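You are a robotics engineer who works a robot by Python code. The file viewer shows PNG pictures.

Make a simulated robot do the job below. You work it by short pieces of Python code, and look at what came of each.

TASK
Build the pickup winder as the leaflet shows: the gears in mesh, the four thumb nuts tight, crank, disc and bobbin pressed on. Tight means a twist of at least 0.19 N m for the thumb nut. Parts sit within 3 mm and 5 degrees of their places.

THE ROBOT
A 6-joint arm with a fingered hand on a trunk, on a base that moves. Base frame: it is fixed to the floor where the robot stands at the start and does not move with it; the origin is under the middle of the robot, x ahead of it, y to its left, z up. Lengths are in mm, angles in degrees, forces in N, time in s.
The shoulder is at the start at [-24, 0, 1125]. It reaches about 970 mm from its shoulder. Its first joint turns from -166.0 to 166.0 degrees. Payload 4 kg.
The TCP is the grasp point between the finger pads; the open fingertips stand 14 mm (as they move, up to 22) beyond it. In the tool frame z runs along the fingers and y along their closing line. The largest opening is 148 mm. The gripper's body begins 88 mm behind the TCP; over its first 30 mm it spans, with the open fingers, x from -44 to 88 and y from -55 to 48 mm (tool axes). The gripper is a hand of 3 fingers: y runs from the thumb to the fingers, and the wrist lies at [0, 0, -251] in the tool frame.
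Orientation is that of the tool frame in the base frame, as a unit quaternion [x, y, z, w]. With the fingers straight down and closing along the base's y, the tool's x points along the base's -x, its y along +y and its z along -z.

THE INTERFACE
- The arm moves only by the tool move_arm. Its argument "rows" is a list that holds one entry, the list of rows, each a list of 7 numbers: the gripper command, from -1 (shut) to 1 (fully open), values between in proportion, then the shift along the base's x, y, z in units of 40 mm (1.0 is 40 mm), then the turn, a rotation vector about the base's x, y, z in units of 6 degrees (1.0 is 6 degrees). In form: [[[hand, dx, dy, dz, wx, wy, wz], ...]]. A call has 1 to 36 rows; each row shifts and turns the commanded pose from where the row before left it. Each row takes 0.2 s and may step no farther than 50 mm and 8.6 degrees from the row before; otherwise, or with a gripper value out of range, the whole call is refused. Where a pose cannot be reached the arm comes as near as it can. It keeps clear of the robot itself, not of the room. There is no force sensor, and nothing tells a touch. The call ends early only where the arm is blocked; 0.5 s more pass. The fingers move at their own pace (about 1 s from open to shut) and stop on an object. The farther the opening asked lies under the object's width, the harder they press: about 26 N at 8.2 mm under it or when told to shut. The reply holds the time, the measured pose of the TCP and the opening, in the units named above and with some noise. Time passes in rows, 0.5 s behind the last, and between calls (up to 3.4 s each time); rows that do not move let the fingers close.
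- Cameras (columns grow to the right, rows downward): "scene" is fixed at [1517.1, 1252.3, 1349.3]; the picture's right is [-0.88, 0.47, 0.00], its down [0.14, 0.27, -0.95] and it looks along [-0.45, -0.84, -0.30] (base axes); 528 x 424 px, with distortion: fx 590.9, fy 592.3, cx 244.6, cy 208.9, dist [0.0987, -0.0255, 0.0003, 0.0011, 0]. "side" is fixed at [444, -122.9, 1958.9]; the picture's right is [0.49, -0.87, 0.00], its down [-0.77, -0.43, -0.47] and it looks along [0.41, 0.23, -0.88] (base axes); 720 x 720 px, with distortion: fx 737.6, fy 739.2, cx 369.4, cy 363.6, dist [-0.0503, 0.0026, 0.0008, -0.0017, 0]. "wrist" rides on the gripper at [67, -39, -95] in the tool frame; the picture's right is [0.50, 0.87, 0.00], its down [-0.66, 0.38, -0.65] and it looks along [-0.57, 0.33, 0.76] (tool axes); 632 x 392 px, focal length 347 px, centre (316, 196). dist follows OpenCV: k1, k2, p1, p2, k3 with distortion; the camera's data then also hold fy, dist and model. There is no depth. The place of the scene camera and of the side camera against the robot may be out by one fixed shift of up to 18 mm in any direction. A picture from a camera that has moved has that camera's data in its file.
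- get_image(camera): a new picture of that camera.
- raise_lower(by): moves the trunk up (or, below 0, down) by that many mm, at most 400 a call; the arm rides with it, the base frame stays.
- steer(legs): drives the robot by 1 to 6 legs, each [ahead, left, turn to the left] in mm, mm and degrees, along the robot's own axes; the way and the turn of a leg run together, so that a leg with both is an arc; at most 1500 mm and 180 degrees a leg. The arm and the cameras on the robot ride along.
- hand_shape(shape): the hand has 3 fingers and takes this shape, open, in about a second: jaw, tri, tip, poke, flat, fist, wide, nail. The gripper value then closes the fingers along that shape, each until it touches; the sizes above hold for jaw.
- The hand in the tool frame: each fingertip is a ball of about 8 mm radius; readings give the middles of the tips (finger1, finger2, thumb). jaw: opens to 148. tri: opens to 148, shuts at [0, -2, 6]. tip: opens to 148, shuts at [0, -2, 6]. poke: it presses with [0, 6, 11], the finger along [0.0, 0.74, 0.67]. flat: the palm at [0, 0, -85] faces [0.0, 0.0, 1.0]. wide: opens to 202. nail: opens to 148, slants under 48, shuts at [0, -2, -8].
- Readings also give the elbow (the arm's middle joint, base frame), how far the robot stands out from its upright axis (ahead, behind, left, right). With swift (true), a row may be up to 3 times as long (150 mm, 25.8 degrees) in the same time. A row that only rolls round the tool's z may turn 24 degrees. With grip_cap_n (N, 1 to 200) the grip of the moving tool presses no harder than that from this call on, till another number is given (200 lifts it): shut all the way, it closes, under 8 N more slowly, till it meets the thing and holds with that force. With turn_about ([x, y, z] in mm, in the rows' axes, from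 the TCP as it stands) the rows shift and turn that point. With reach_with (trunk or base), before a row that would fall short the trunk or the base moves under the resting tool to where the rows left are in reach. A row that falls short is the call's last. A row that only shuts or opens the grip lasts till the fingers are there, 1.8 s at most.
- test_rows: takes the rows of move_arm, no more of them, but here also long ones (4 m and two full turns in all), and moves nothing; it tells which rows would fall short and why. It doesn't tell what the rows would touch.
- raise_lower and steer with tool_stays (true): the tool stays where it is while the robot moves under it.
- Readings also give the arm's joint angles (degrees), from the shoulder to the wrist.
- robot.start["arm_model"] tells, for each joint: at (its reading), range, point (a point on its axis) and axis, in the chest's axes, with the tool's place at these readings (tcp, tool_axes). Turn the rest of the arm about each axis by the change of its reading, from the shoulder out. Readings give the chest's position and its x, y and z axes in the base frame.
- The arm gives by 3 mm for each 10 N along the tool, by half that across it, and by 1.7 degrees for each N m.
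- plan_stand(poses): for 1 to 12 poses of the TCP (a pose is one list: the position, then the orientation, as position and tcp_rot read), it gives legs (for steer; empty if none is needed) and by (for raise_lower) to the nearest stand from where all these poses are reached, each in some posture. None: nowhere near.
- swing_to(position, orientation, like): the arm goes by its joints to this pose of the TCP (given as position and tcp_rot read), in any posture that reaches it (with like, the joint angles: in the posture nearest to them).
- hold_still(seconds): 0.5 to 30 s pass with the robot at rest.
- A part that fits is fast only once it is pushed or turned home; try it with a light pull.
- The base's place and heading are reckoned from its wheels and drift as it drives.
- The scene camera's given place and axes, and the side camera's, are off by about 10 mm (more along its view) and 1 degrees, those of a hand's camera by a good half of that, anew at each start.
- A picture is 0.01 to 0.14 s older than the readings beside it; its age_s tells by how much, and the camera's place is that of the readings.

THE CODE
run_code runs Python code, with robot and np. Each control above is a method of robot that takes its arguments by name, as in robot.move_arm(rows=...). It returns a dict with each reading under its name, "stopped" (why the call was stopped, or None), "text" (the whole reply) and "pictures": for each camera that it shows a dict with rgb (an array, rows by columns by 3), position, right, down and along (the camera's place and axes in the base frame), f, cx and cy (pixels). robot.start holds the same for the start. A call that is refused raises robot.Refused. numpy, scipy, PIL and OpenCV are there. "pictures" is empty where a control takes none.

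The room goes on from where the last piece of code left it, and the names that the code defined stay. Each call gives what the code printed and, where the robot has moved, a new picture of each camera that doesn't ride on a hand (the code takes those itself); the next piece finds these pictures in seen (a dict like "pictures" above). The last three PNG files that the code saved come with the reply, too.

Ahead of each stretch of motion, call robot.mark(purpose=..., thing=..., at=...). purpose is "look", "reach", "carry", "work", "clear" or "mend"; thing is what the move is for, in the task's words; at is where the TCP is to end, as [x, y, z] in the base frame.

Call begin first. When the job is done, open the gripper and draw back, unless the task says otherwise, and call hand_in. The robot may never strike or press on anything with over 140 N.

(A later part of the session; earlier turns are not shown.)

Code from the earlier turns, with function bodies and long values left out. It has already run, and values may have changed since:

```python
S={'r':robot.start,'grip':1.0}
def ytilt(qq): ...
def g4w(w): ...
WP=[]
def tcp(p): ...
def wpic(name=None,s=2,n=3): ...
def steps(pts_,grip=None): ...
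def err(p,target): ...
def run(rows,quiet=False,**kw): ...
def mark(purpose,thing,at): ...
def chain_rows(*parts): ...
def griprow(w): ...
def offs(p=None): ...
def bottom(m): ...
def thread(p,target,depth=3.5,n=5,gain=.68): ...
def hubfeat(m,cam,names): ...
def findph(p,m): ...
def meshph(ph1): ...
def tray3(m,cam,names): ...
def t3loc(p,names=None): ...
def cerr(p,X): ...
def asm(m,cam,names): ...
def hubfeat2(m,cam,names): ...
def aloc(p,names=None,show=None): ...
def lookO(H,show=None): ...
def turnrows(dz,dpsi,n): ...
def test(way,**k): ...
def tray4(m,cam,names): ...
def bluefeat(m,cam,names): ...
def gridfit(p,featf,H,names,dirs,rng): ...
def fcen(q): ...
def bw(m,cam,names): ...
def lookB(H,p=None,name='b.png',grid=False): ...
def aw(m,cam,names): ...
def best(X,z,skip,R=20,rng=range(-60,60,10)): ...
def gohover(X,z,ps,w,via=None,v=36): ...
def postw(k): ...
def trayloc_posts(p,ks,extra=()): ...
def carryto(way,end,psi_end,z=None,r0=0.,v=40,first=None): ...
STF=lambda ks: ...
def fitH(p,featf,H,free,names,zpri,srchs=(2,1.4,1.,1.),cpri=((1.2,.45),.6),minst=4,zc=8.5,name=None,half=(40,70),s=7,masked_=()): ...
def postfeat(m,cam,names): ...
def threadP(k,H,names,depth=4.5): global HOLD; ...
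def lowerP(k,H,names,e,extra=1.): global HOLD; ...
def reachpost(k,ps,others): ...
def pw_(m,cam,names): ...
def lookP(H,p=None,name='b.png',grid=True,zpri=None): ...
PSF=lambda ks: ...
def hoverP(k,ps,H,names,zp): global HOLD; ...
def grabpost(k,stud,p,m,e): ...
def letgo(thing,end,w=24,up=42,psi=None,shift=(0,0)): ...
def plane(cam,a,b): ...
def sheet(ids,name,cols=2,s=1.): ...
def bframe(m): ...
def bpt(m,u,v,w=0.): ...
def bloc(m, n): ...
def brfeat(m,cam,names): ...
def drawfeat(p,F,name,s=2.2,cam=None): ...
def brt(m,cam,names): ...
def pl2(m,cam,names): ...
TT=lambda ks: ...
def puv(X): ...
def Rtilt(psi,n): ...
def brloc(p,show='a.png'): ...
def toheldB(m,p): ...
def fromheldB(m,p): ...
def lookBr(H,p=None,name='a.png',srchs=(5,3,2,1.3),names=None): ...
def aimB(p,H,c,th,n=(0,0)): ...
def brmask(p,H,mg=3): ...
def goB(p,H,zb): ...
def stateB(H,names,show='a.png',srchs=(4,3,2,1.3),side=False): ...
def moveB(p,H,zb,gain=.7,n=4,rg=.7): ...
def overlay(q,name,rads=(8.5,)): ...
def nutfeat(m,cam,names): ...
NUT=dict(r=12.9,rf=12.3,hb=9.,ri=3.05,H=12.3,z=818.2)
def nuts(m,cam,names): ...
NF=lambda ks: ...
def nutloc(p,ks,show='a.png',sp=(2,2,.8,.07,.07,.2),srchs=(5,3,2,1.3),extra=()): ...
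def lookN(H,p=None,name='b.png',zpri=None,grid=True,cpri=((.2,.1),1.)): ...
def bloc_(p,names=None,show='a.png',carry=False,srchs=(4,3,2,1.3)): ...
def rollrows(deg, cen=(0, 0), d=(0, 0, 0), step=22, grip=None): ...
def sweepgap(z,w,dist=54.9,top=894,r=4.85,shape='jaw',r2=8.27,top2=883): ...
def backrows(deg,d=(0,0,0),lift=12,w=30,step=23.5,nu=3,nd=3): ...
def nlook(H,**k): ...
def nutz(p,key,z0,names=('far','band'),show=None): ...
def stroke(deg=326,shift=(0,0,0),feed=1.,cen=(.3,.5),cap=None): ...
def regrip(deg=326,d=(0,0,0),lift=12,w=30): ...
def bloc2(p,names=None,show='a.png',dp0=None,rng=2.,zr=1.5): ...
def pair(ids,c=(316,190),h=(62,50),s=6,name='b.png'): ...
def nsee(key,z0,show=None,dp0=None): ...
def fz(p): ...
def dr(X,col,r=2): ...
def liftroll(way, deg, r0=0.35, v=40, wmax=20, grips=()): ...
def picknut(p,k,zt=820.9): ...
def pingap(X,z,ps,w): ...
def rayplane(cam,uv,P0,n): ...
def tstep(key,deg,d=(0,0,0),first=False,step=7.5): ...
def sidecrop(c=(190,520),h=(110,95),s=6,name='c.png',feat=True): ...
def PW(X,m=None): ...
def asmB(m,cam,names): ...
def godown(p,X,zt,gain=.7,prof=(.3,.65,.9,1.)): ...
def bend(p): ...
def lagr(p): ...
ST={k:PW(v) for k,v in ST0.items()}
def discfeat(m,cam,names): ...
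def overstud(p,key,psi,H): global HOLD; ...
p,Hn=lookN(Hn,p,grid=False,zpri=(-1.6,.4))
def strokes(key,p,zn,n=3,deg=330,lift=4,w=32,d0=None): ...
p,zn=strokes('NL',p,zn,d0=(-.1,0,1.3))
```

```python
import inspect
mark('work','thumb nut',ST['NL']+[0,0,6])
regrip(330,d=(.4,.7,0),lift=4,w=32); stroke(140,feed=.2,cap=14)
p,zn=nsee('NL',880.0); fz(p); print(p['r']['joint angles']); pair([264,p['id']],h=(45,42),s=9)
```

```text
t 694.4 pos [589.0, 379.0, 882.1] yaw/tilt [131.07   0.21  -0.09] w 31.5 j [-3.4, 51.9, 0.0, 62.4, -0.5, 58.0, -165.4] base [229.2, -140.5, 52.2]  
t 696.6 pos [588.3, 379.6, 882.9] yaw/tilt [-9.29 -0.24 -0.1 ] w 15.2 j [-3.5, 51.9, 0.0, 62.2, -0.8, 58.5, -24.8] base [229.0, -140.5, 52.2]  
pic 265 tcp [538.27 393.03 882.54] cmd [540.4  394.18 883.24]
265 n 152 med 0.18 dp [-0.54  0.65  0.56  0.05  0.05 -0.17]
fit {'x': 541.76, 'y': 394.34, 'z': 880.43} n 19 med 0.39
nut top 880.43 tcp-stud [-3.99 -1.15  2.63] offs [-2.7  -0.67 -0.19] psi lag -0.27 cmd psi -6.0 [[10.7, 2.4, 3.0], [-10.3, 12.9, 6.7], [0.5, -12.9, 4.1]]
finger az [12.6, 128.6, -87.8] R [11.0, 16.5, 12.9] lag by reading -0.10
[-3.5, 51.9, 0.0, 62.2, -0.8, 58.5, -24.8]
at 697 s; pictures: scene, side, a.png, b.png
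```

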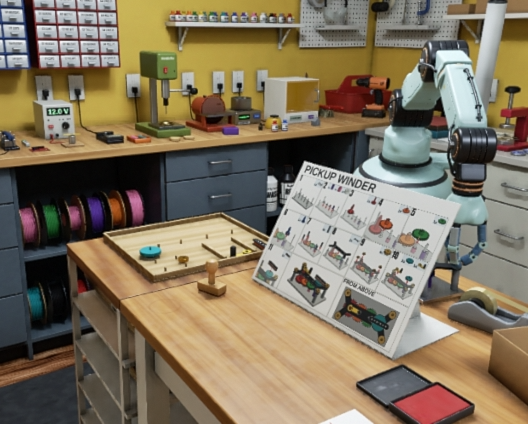

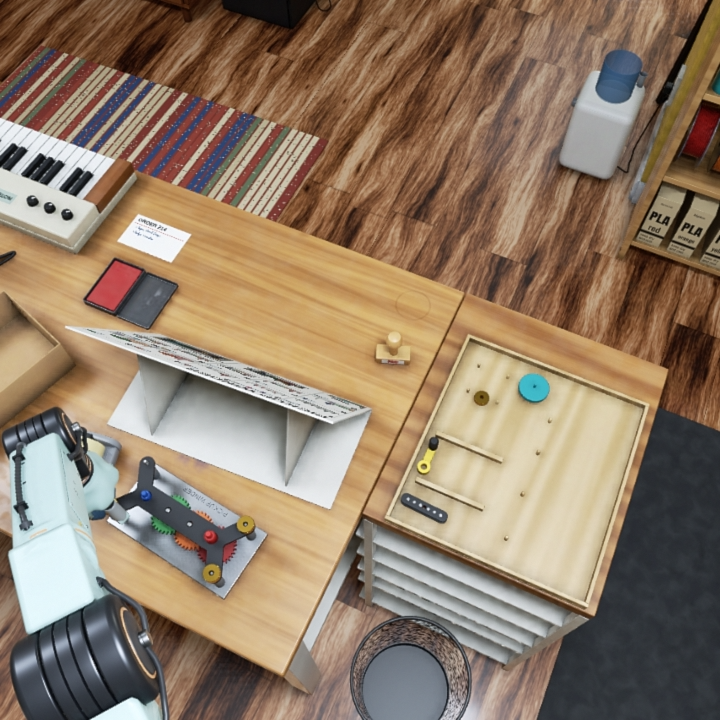

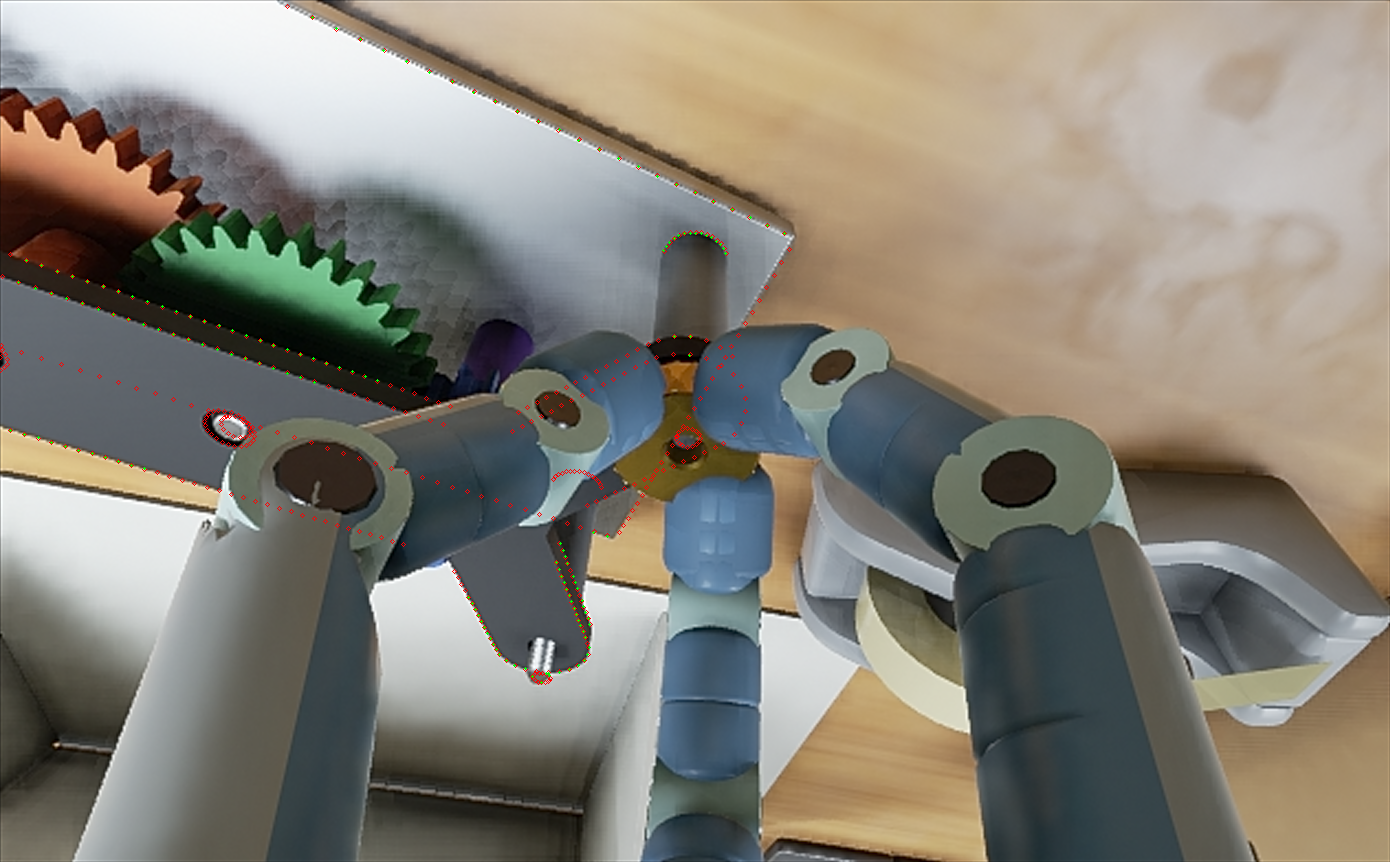

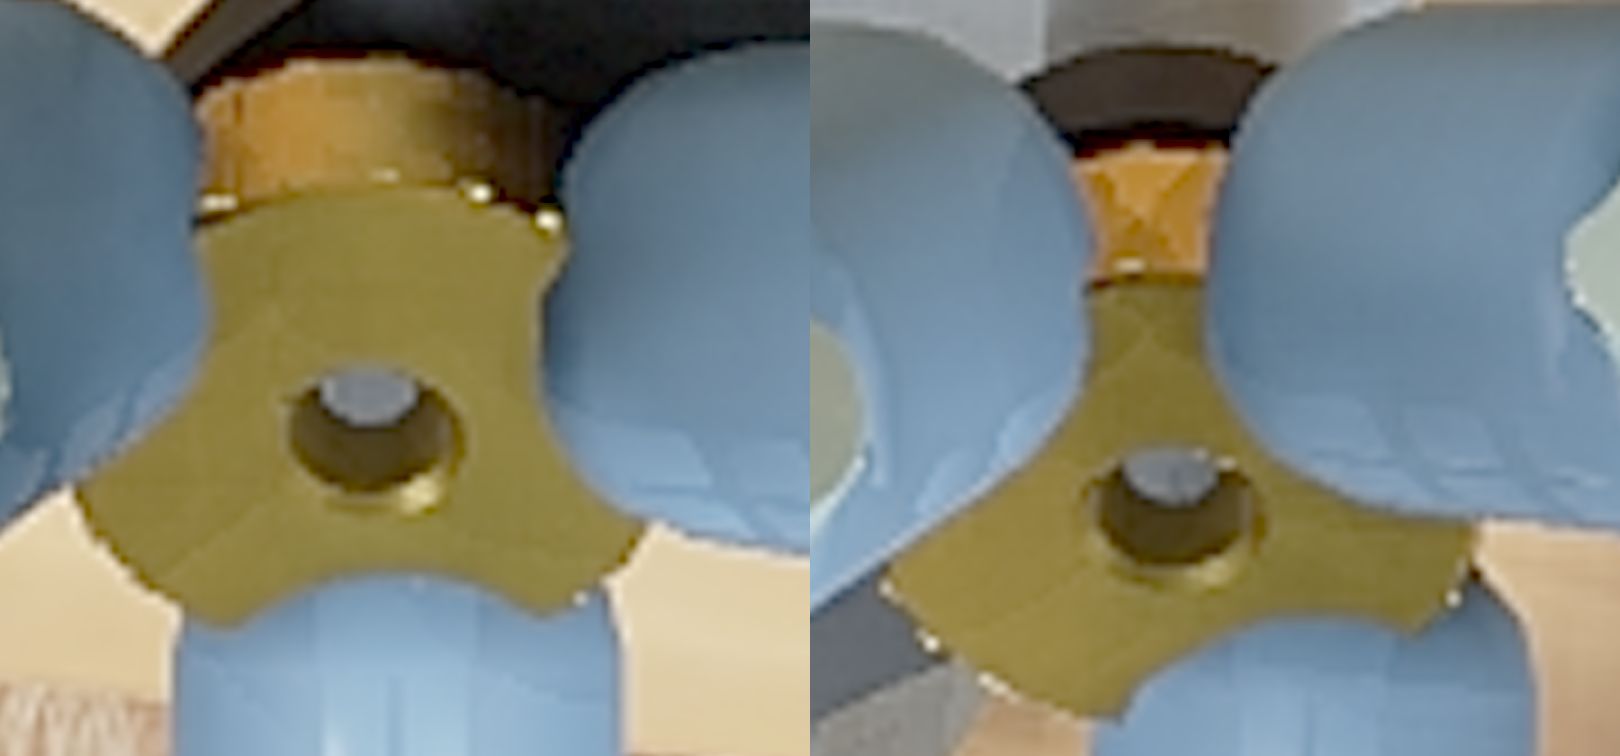

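```python
print(NUT, Hn)
for i in range(228,266):
    r=WP[i]['r']; f=np.array(r['fingertips']); 
    print(i, 't',r.get('time'), 'z %.1f'%tcp(WP[i])[0][2], 'w',r.get('opening'), 'az',np.degrees(np.arctan2(f[:,1],f[:,0])).round(0),'R',np.hypot(f[:,0],f[:,1]).round(1),'z',f[:,2])
print(WP[265]['r'].keys())
```

```text
{'r': np.float64(12.939520097065158), 'rf': np.float64(12.866321631922096), 'hb': np.float64(8.963428363892739), 'ri': np.float64(3.8510520404342463), 'H': np.float64(12.691296813627446), 'z': np.float64(818.5912968136274)} {'r': np.float64(12.939520097065158), 'rf': np.float64(12.866321631922096), 'hb': np.float64(8.963428363892739), 'ri': np.float64(3.8510520404342463), 'H': np.float64(12.691296813627446), 'z': np.float64(-1.665097497328462), 'x': np.float64(0.43040271493571275), 'y': np.float64(-0.45574914201963573), 'ph': 26.828047053770092, 'tx': np.float64(-0.020773244514146277), 'ty': np.float64(0.010804239625223575), 'ba': 35}
228 t None z 895.9 w None az [ 33. 154. -88.] R [18.7 17.6 17. ] z [5.  5.3 5.2]
229 t None z 886.1 w None az [ 28. 149. -88.] R [19.3 17.1 17. ] z [6.6 4.8 5.2]
230 t None z 884.1 w None az [ 28. 154. -88.] R [19.1 18.1 17. ] z [4.6 4.8 5.2]
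231 t None z 884.6 w None az [ 34. 148. -88.] R [18.7 18.  18. ] z [4.6 4.8 5.6]
232 t None z 882.9 w None az [ 30. 149. -89.] R [18.4 17.  18.9] z [5.2 4.7 4.6]
233 t None z 882.6 w None az [ 28. 144. -90.] R [19.3 17.4 17. ] z [3.8 5.  5.4]
234 t None z 884.0 w None az [ 29. 152. -89.] R [16.5 17.6 18.9] z [5.1 6.  5.1]
235 t None z 882.5 w None az [ 32. 151. -90.] R [17.3 17.4 17.1] z [6.  5.4 5. ]
236 t None z 883.2 w None az [ 29. 151. -91.] R [16.7 17.4 17.6] z [4.7 5.4 5.5]
237 t None z 883.3 w None az [ 32. 151. -91.] R [16.8 17.4 17.6] z [4.7 5.4 5.5]
238 t None z 882.9 w None az [ 27. 151. -91.] R [17.4 17.4 17.6] z [5.7 5.4 5.5]
239 t None z 882.7 w None az [ 27. 144. -91.] R [17.4 17.1 17.6] z [5.7 4.2 5.5]
240 t None z 882.6 w None az [ 27. 144. -90.] R [17.4 17.1 18. ] z [5.7 4.2 4.6]
241 t None z 881.3 w None az [ 31. 148. -90.] R [24.7 23.2 24. ] z [6.  5.5 5.9]
242 t None z 881.9 w None az [ 31. 147. -90.] R [16.3 14.5 15.3] z [4.7 5.1 4.8]
243 t None z 882.1 w None az [ 11. 129. -90.] R [16.4 15.1 15.3] z [4.9 4.4 4.8]
244 t None z 885.8 w None az [-161.   92.  -85.] R [14.1  7.   4.7] z [-11.2   1.1   1.7]
245 t None z 899.6 w None az [ 29. 149. -89.] R [24.  24.7 24. ] z [5.4 6.  4.2]
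246 t None z 883.8 w None az [ 32. 151. -90.] R [17.8 17.3 17.3] z [5.4 4.4 4.8]
247 t None z 883.3 w None az [ 20. 142. -90.] R [18.2 17.2 17.3] z [4.6 4.9 4.8]
248 t None z 883.7 w None az [ 19. 139. -90.] R [15.7 19.1 18.6] z [5.1 5.  6.2]
249 t None z 882.8 w None az [  41. -173.  -89.] R [17.2 18.5 17.1] z [5.  2.6 4.3]
250 t None z 887.1 w None az [  25. -145.  -87.] R [15.4 14.6  8.6] z [4.2 0.5 0.1]
251 t None z 888.0 w None az [  17. -165.  -87.] R [16.8 16.  14.3] z [3.5 1.6 4.2]
252 t None z 886.6 w None az [ 30. 150. -89.] R [27.  25.7 25.9] z [5.8 6.3 5.5]
253 t None z 931.6 w None az [ 31. 150. -91.] R [24.  24.3 25.1] z [5.8 5.1 5.8]
254 t None z 931.4 w None az [ 31. 150. -91.] R [24.  24.3 25.1] z [5.8 5.1 5.8]
255 t None z 840.4 w None az [ 31. 150. -90.] R [24.  24.3 23.9] z [5.8 5.1 6. ]
256 t None z 820.8 w None az [ 31. 150. -90.] R [24.  24.3 23.9] z [5.8 5.1 6. ]
257 t None z 924.1 w None az [ 31. 151. -89.] R [18.2 18.6 16.9] z [6.  6.  4.7]
258 t None z 925.0 w None az [ 28. 148. -89.] R [17.5 18.3 16.9] z [6.2 5.2 4.7]
259 t None z 896.8 w None az [ 28. 148. -89.] R [17.5 18.3 16.9] z [6.2 5.2 4.7]
260 t None z 886.6 w None az [ 24. 148. -88.] R [17.7 16.3 16.8] z [5.  3.6 4.6]
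261 t None z 883.9 w None az [ 25. 147. -90.] R [16.6 16.8 16.6] z [5.3 5.1 4. ]
262 t None z 883.0 w None az [ 30. 150. -91.] R [18.9 18.  18.1] z [6.2 5.3 5.3]
263 t None z 881.7 w None az [ 24. 159. -89.] R [17.7 12.9 12.8] z [5.  3.9 3.6]
264 t None z 882.4 w None az [ 36. 148. -89.] R [15.3 13.4 15.8] z [3.2 4.8 6.5]
265 t None z 883.1 w None az [ 13. 129. -88.] R [11.  16.5 12.9] z [3.  6.7 4.1]
dict_keys(['stopped', 'time_s', 'position', 'tcp_rot', 'width', 'shape', 'fingertips', 'joint angles', 'elbow', "joints allow a turn about the tool's z of", 'trunk travel left (down, up)', 'robot x, y, heading', 'stands out', 'chest position', 'chest axes'])
at 697 s; pictures: none, as the robot has not moved
```

```python
mark('mend','thumb nut',ST['NL']+[0,0,6])
run(griprow(33)); p,zn=nsee('NL',880.0); fz(p); pair([265,p['id']],h=(45,42),s=9)
```

```text
t 697.7 pos [591.3, 377.9, 881.9] yaw/tilt [-8.95 -0.35 -0.09] w 34.4 j [-3.4, 52.1, 0.0, 62.0, -0.7, 58.6, -25.2] base [229.2, -140.5, 52.2]  
pic 266 tcp [540.31 392.27 881.72] cmd [540.4  394.18 883.24]
266 n 182 med 0.19 dp [-0.67  0.8   1.04  0.07  0.07 -0.18]
fit {'x': 541.87, 'y': 394.17, 'z': 880.25} n 27 med 0.23
nut top 880.25 tcp-stud [-2.12 -1.76  2.45] offs [-0.82 -1.28 -0.54] psi lag 0.02 cmd psi -6.0 [[22.1, 12.4, 6.1], [-21.8, 12.8, 6.2], [0.2, -25.0, 6.5]]
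finger az [29.3, 149.6, -89.5] R [25.3, 25.3, 25.0] lag by reading 0.24
at 698 s; pictures: scene, side, a.png, b.png
```

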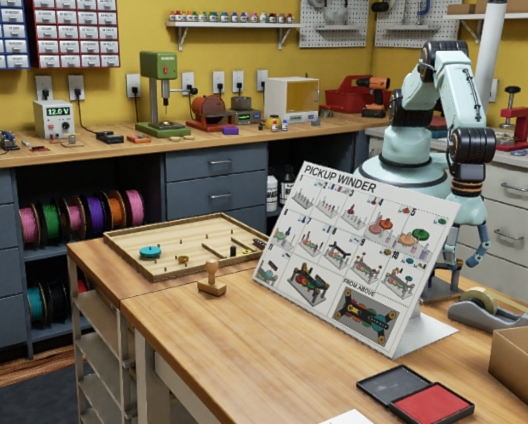

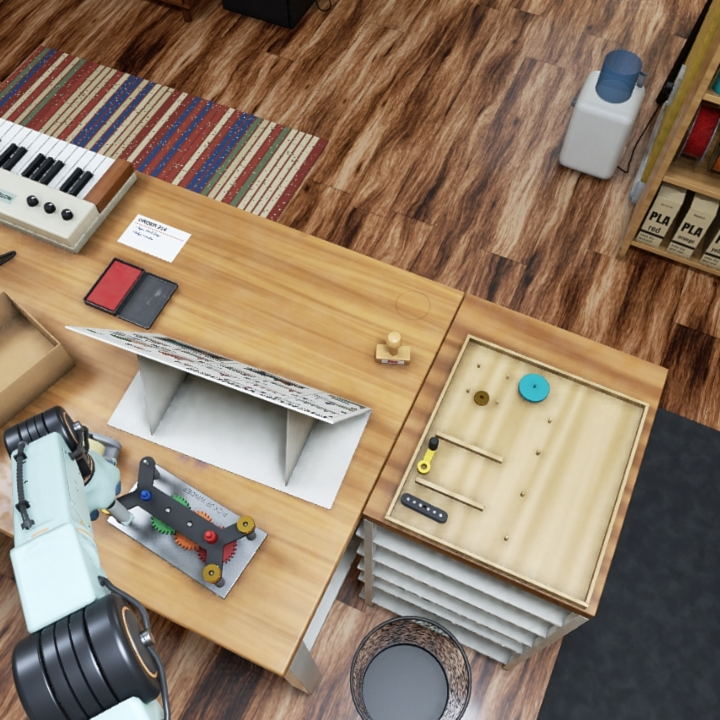

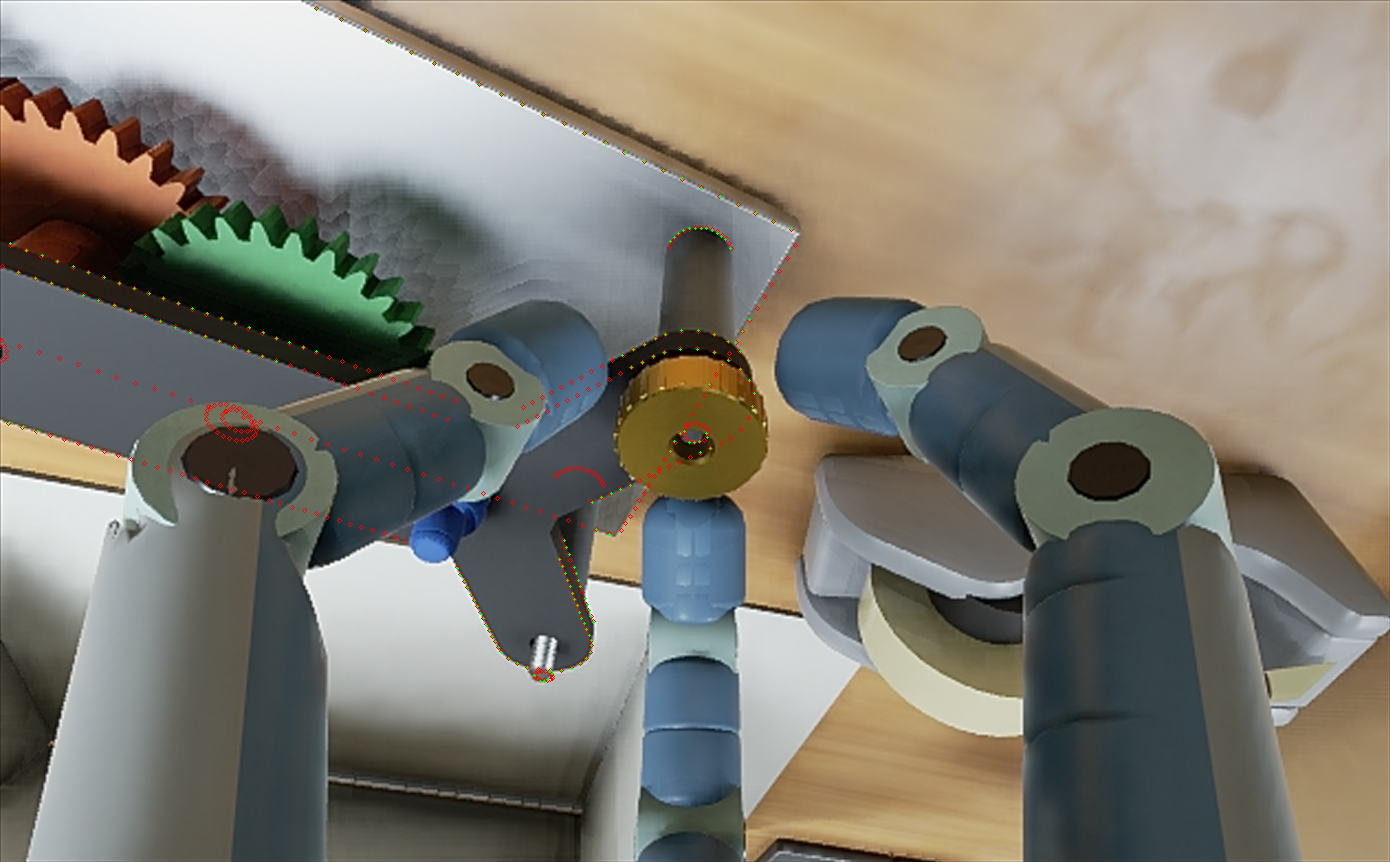

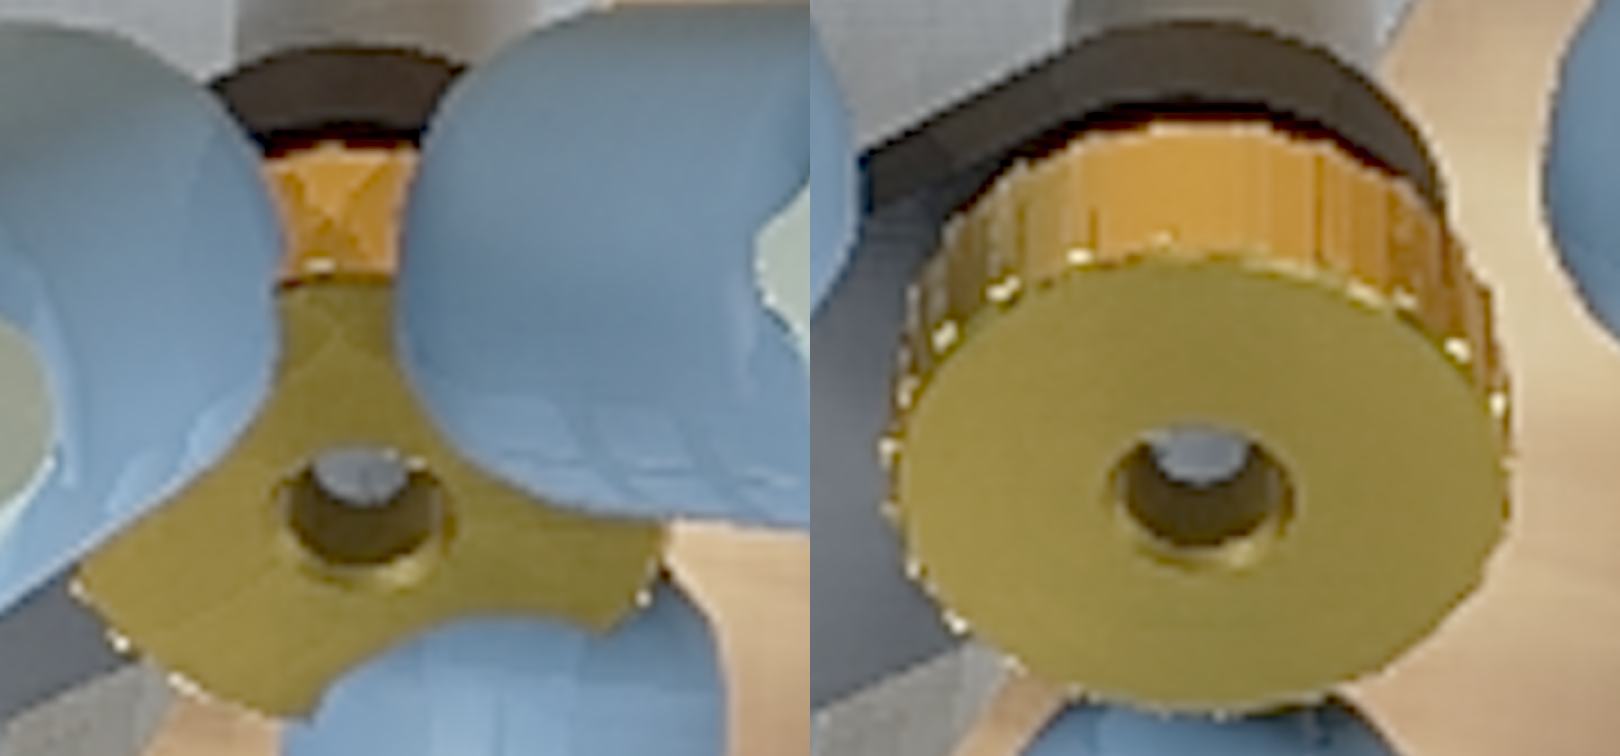

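```python
regw=33
run(backrows(136,d=(1.5,1.1,0),lift=3,w=regw,nu=2,nd=2),swift=True); p,zn=nsee('NL',880.2); fz(p); pair([241,p['id']],h=(45,42),s=9)
```

```text
t 699.4 pos [590.4, 379.1, 882.0] yaw/tilt [127.28  -0.    -0.  ] w 34.3 j [-3.3, 52.3, 0.0, 61.7, -0.5, 58.5, -161.5] base [229.2, -140.5, 52.2]  
pic 267 tcp [541.3  393.2  881.33] cmd [541.9  395.28 883.24]
267 n 100 med 0.20 dp [ 0.96  0.25  0.07  0.03  0.09 -0.09]
fit {'x': 541.47, 'y': 394.13, 'z': 879.49} n 25 med 0.37
nut top 879.49 tcp-stud [ 0.44 -1.    2.04] offs [ 0.24 -1.62 -1.71] psi lag 0.23 cmd psi 130.0 [[21.1, 12.2, 6.3], [-21.8, 12.8, 6.2], [0.2, -25.0, 6.5]]
finger az [30.0, 149.6, -89.5] R [24.4, 25.3, 25.0] lag by reading 0.47
at 699 s; pictures: scene, side, a.png, b.png
```

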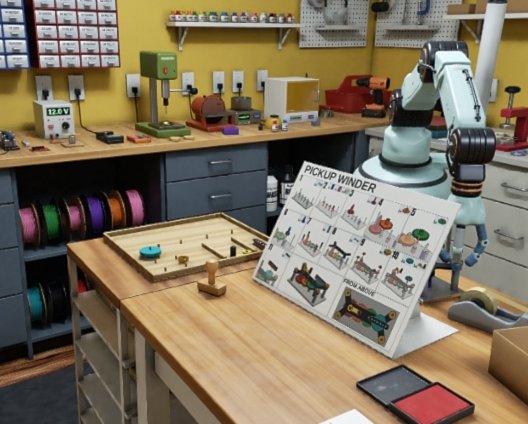

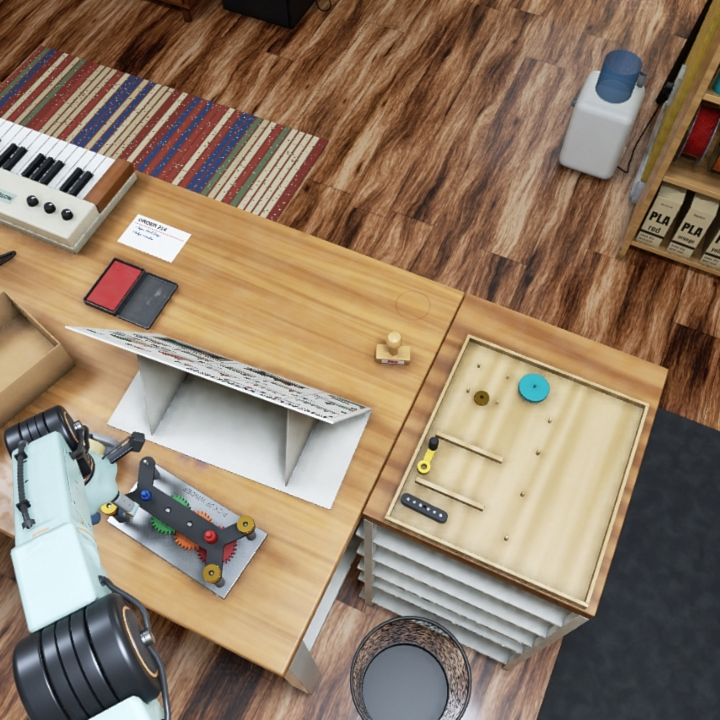

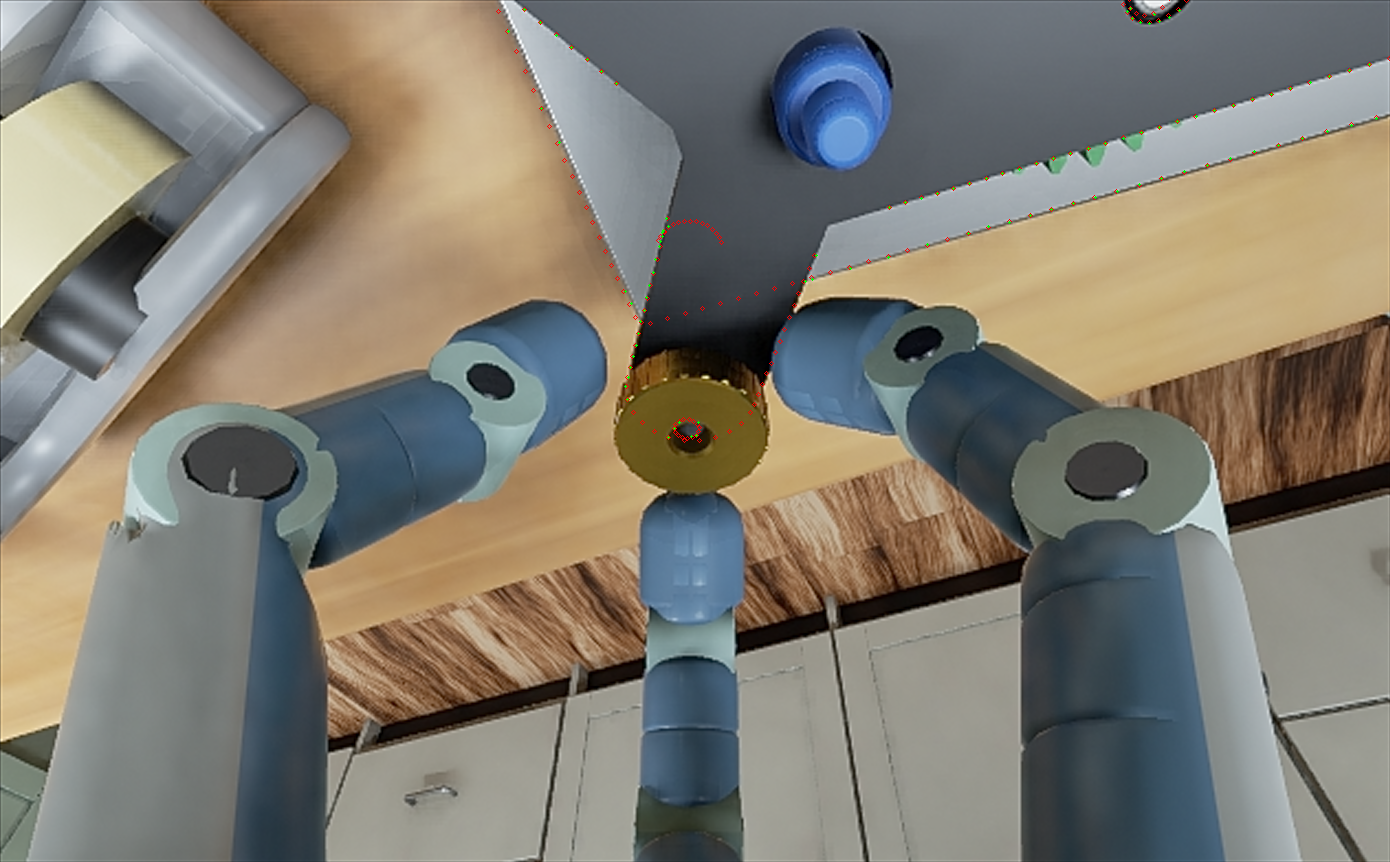

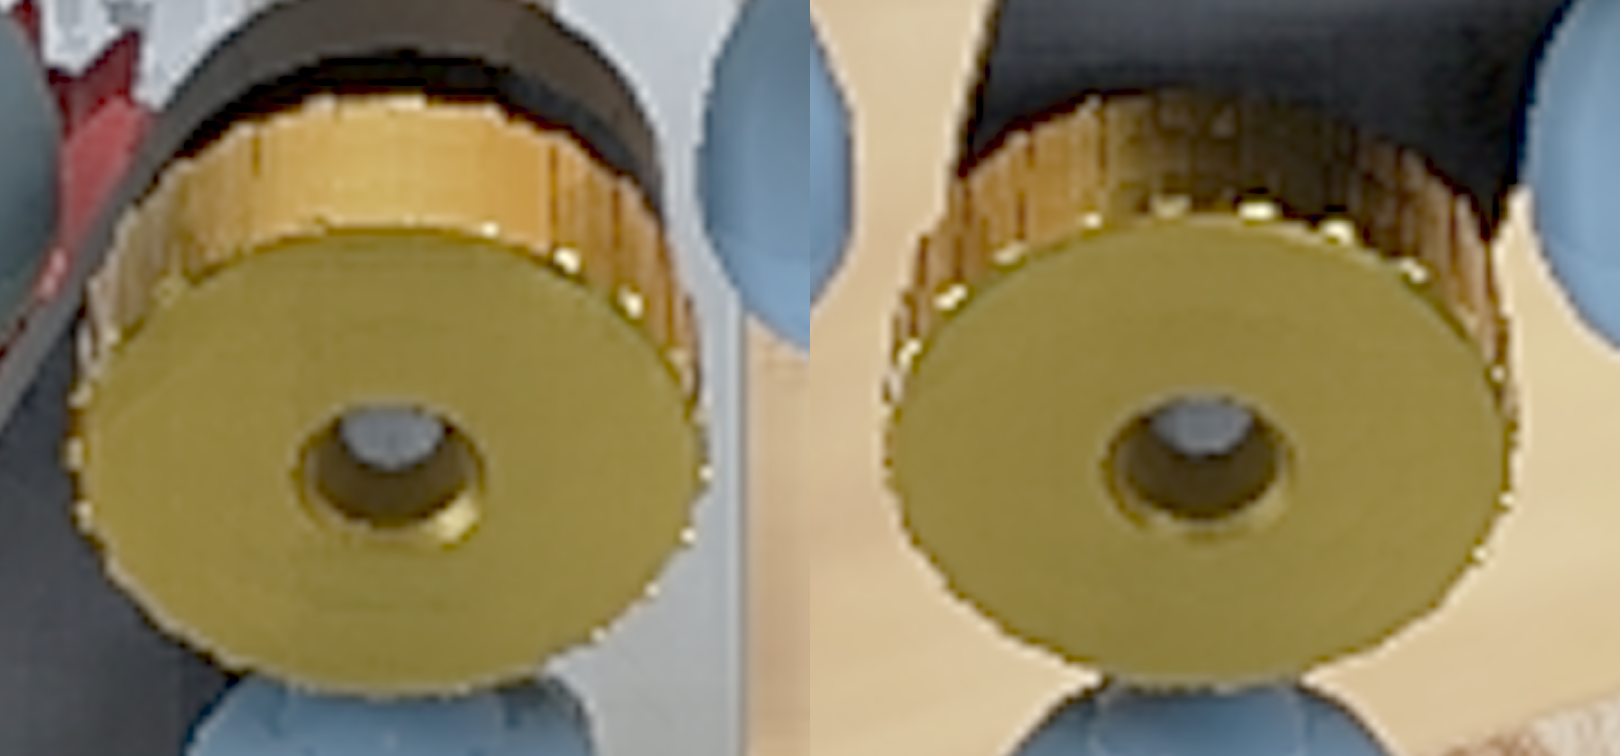

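```python
mark('work','thumb nut',ST['NL']+[0,0,6])
run(steps([S['cp']+[-.2,.5,.5]],grip=g4w(15))+griprow(15),grip_cap_n=16); p=wpic(); fz(p); print(p['r']['width'])
if bend(p)<8: p=tstep('NL',60,d=(0,0,-.15),step=15); print(p['r']['width'])
pair([p['id']-1,p['id']],h=(45,42),s=9)
```

```text
t 700.5 pos [591.8, 381.6, 882.1] yaw/tilt [126.92  -0.05  -0.1 ] w 23.1 j [-3.4, 52.4, 0.0, 61.4, -0.6, 58.7, -161.3] base [229.2, -140.5, 52.2]  
pic 268 tcp [541.68 394.69 881.59] cmd [541.7  395.78 883.74]
finger az [28.1, 150.0, -89.3] R [18.3, 17.0, 17.4] lag by reading 0.11
23.1
pic 269 tcp [542.14 393.97 881.91] cmd [541.44 395.53 883.59]
269 n 129 med 0.20 dp [-0.35 -0.58  0.87  0.09  0.11 -0.2 ]
  j7 -101.2 tcp-stud [ 0.22 -1.1   3.23] pic lag 0.00 finger az [18.7, 140.6, -90.9] R [18.1, 17.5, 18.3] lag by reading 0.19
23.0
at 702 s; pictures: scene, side, b.png
```

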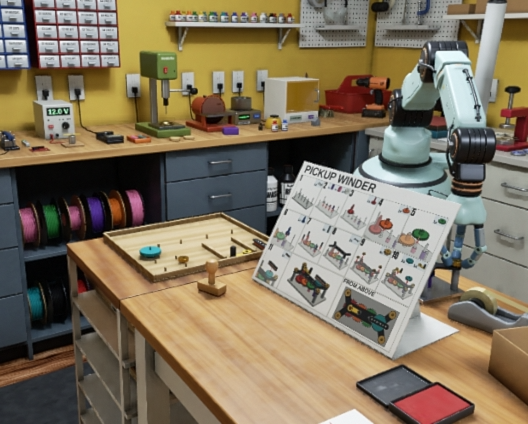

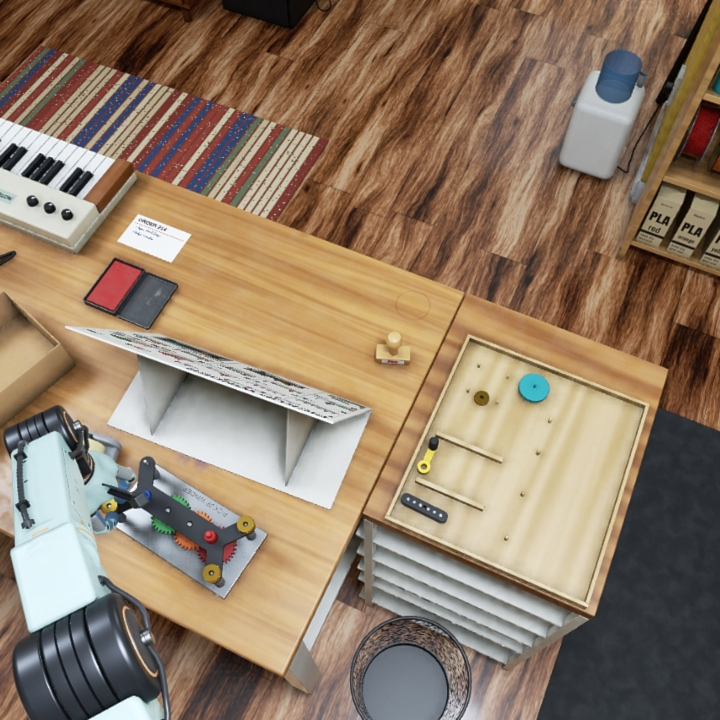

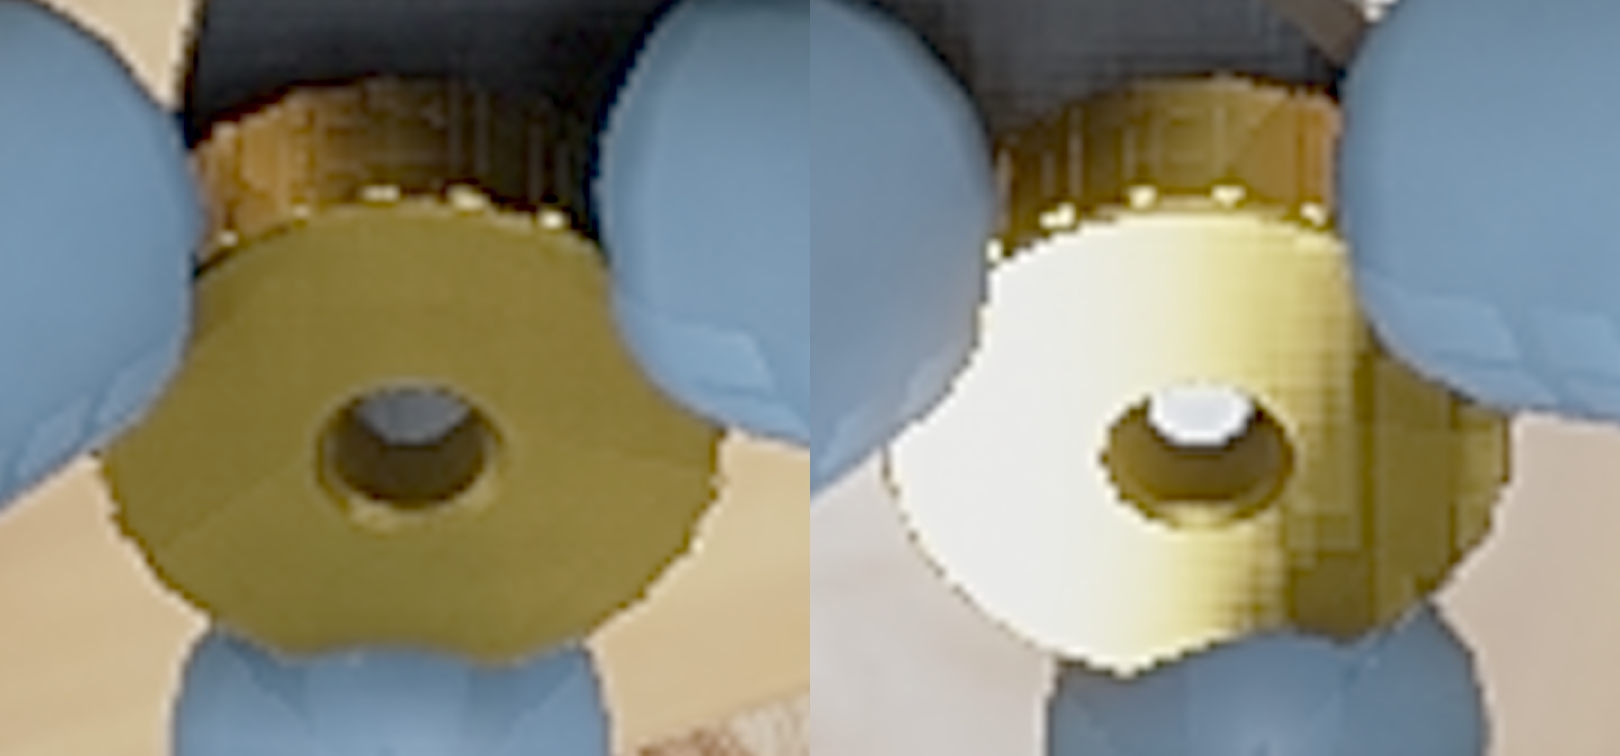

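```python
for i in list(range(216,253))+list(range(259,270)):
    r=WP[i]['r']; f=np.array(r['fingertips']); 
    print(i,'t %.1f'%r['time_s'],'pos',r['position'],'yaw %.2f'%ytilt(r['tcp_rot'])[0],'j',r['joint angles'][0],r['joint angles'][4],r['joint angles'][-1],'w',r['width'],'az',np.degrees(np.arctan2(f[:,1],f[:,0])).round(0),'R',np.hypot(f[:,0],f[:,1]).round(1))
```

```text
216 t 547.8 pos [595.3, 178.6, 882.2] yaw -157.38 j 6.5 1.2 113.9 w 21.0 az [ 22. 144. -89.] R [15.2 15.7 16.1]
217 t 548.5 pos [595.0, 179.0, 882.2] yaw -164.60 j 6.5 1.4 121.0 w 20.9 az [ 20. 138. -89.] R [16.4 15.1 15.6]
218 t 549.4 pos [595.0, 179.6, 881.3] yaw -172.20 j 6.4 1.2 128.9 w 20.3 az [ 17. 136. -89.] R [15.9 15.  15.6]
219 t 550.9 pos [597.1, 178.7, 882.1] yaw 165.30 j 6.6 1.5 150.8 w 21.0 az [ 21. 136. -89.] R [13.  17.  15.6]
220 t 552.1 pos [594.9, 179.2, 883.5] yaw 164.83 j 6.5 1.6 151.5 w 42.4 az [ 29. 151. -90.] R [29.  29.1 27.4]
221 t 554.6 pos [619.9, 177.2, 929.7] yaw -30.13 j 8.5 1.6 -15.4 w 33.2 az [ 29. 149. -90.] R [24.5 23.9 24.3]
222 t 559.9 pos [952.5, -194.6, 930.8] yaw -30.49 j 8.5 1.5 -15.2 w 33.2 az [ 29. 149. -90.] R [24.5 23.9 24.3]
223 t 562.7 pos [1025.8, -136.1, 839.7] yaw 32.27 j 9.4 1.7 -78.7 w 33.2 az [ 29. 149. -90.] R [24.5 23.9 24.3]
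224 t 563.8 pos [1026.1, -137.2, 820.8] yaw 32.16 j 9.5 1.8 -78.8 w 33.2 az [ 29. 149. -90.] R [24.5 23.9 24.3]
225 t 565.1 pos [1026.7, -138.0, 821.0] yaw 32.16 j 9.4 1.7 -78.7 w 23.3 az [ 31. 152. -88.] R [18.7 18.3 17. ]
226 t 567.7 pos [959.6, -182.0, 925.8] yaw 81.97 j 8.1 1.7 -127.4 w 23.0 az [ 28. 148. -88.] R [19.1 16.5 17. ]
227 t 572.6 pos [641.8, 148.0, 925.0] yaw 81.89 j 8.1 1.7 -127.3 w 23.0 az [ 30. 148. -88.] R [18.2 16.5 17. ]
228 t 574.5 pos [680.8, 182.8, 896.2] yaw 118.15 j 8.5 1.4 -163.6 w 23.4 az [ 33. 154. -88.] R [18.7 17.6 17. ]
229 t 575.8 pos [682.9, 182.3, 886.4] yaw 118.15 j 8.7 1.5 -163.7 w 23.0 az [ 28. 149. -88.] R [19.3 17.1 17. ]
230 t 579.5 pos [681.9, 180.2, 884.5] yaw 148.06 j 8.6 1.2 166.6 w 23.0 az [ 28. 154. -88.] R [19.1 18.1 17. ]
231 t 587.6 pos [681.4, 180.8, 884.4] yaw 148.20 j 8.6 1.6 165.9 w 21.4 az [ 34. 148. -88.] R [18.7 18.  18. ]
232 t 596.4 pos [682.1, 181.1, 882.2] yaw 148.20 j 8.5 1.4 166.4 w 23.0 az [ 30. 149. -89.] R [18.4 17.  18.9]
233 t 604.0 pos [682.4, 181.5, 881.9] yaw 147.73 j 8.6 1.5 166.6 w 22.3 az [ 28. 144. -90.] R [19.3 17.4 17. ]
234 t 610.2 pos [682.0, 181.7, 884.7] yaw -27.29 j 8.5 1.2 -17.9 w 22.8 az [ 29. 152. -89.] R [16.5 17.6 18.9]
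235 t 611.7 pos [680.9, 180.3, 881.6] yaw -72.18 j 8.6 1.4 26.5 w 22.4 az [ 32. 151. -90.] R [17.3 17.4 17.1]
236 t 612.6 pos [680.6, 179.8, 881.8] yaw -94.62 j 8.6 1.2 49.3 w 22.7 az [ 29. 151. -91.] R [16.7 17.4 17.6]
237 t 613.5 pos [680.7, 178.8, 883.5] yaw -117.07 j 8.6 1.4 71.5 w 22.7 az [ 32. 151. -91.] R [16.8 17.4 17.6]
238 t 614.8 pos [680.2, 179.0, 883.3] yaw -154.46 j 8.5 1.2 108.9 w 22.7 az [ 27. 151. -91.] R [17.4 17.4 17.6]
239 t 615.7 pos [680.6, 180.6, 883.1] yaw -176.91 j 8.5 1.3 131.4 w 22.7 az [ 27. 144. -91.] R [17.4 17.1 17.6]
240 t 617.0 pos [680.4, 180.9, 882.9] yaw 147.84 j 8.5 1.3 166.7 w 22.5 az [ 27. 144. -90.] R [17.4 17.1 18. ]
241 t 618.3 pos [681.6, 180.5, 880.8] yaw 147.23 j 8.6 1.4 167.2 w 32.2 az [ 31. 148. -90.] R [24.7 23.2 24. ]
242 t 621.1 pos [681.1, 181.0, 882.2] yaw -144.00 j 8.6 1.5 98.4 w 17.9 az [ 31. 147. -90.] R [16.3 14.5 15.3]
243 t 622.2 pos [681.0, 181.5, 882.5] yaw -166.45 j 8.5 1.5 120.8 w 16.9 az [ 11. 129. -90.] R [16.4 15.1 15.3]
244 t 623.4 pos [679.9, 181.9, 884.5] yaw 171.17 j 8.5 1.4 143.4 w 8.9 az [-161.   92.  -85.] R [14.1  7.   4.7]
245 t 627.5 pos [656.1, 179.7, 900.9] yaw -88.70 j 7.1 1.2 44.8 w 34.0 az [ 29. 149. -89.] R [24.  24.7 24. ]
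246 t 630.5 pos [659.0, 180.1, 883.9] yaw -89.03 j 7.2 1.2 44.9 w 23.6 az [ 32. 151. -90.] R [17.8 17.3 17.3]
247 t 631.3 pos [658.6, 179.9, 883.8] yaw -100.23 j 7.1 1.1 56.2 w 23.5 az [ 20. 142. -90.] R [18.2 17.2 17.3]
248 t 632.2 pos [660.2, 181.0, 883.2] yaw -111.28 j 7.2 1.2 67.2 w 23.4 az [ 19. 139. -90.] R [15.7 19.1 18.6]
249 t 633.1 pos [659.5, 180.7, 883.2] yaw -122.36 j 7.2 1.3 78.2 w 23.7 az [  41. -173.  -89.] R [17.2 18.5 17.1]
250 t 634.0 pos [658.6, 183.7, 887.4] yaw -134.10 j 7.1 1.8 89.8 w 22.0 az [  25. -145.  -87.] R [15.4 14.6  8.6]
251 t 634.8 pos [657.8, 182.4, 887.8] yaw -145.45 j 7.1 1.4 101.3 w 22.8 az [  17. -165.  -87.] R [16.8 16.  14.3]
252 t 636.2 pos [660.1, 181.4, 885.5] yaw -145.34 j 7.2 1.2 101.1 w 36.4 az [ 30. 150. -89.] R [27.  25.7 25.9]
259 t 659.9 pos [592.5, 379.5, 896.1] yaw 130.56 j -3.1 -0.3 -165.3 w 23.1 az [ 28. 148. -89.] R [17.5 18.3 16.9]
260 t 661.3 pos [591.7, 379.4, 884.9] yaw 130.46 j -3.3 -0.4 -165.0 w 21.8 az [ 24. 148. -88.] R [17.7 16.3 16.8]
261 t 665.0 pos [591.6, 379.1, 883.6] yaw 161.00 j -3.3 -0.5 164.7 w 22.0 az [ 25. 147. -90.] R [16.6 16.8 16.6]
262 t 673.2 pos [591.9, 378.9, 882.1] yaw 160.55 j -3.3 -0.5 165.0 w 22.3 az [ 30. 150. -91.] R [18.9 18.  18.1]
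263 t 681.7 pos [590.9, 381.7, 881.3] yaw 160.89 j -3.5 -0.7 165.1 w 18.6 az [ 24. 159. -89.] R [17.7 12.9 12.8]
264 t 690.1 pos [588.7, 379.0, 882.9] yaw 160.55 j -3.3 -0.3 164.9 w 17.4 az [ 36. 148. -89.] R [15.3 13.4 15.8]
265 t 696.6 pos [588.3, 379.6, 882.9] yaw -9.29 j -3.5 -0.8 -24.8 w 15.2 az [ 13. 129. -88.] R [11.  16.5 12.9]
266 t 697.7 pos [591.3, 377.9, 881.9] yaw -8.95 j -3.4 -0.7 -25.2 w 34.4 az [ 29. 150. -90.] R [25.3 25.3 25. ]
267 t 699.4 pos [590.4, 379.1, 882.0] yaw 127.28 j -3.3 -0.5 -161.5 w 34.3 az [ 30. 150. -90.] R [24.4 25.3 25. ]
268 t 700.5 pos [591.8, 381.6, 882.1] yaw 126.92 j -3.4 -0.6 -161.3 w 23.1 az [ 28. 150. -89.] R [18.3 17.  17.4]
269 t 701.8 pos [591.6, 379.8, 882.8] yaw 67.00 j -3.4 -0.8 -101.2 w 23.0 az [ 19. 141. -91.] R [18.1 17.5 18.3]
at 702 s; pictures: none, as the robot has not moved
```

```python
p=tstep('NL',22.5,d=(0,.3,-.3),step=7.5); print(p['r']['width'],ytilt(p['r']['tcp_rot'])[0]); pair([p['id']-1,p['id']],h=(45,42),s=9)
```

```text
pic 270 tcp [541.41 394.27 882.44] cmd [541.3  395.82 883.29]
270 n 129 med 0.15 dp [-0.36 -0.6   0.85  0.12  0.03 -0.07]
  j7 -78.4 tcp-stud [-0.59 -0.84  3.75] pic lag -0.00 finger az [25.4, 151.9, -89.7] R [17.9, 16.8, 17.2] lag by reading 0.10
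22.6 44.41
at 703 s; pictures: scene, side, b.png
```

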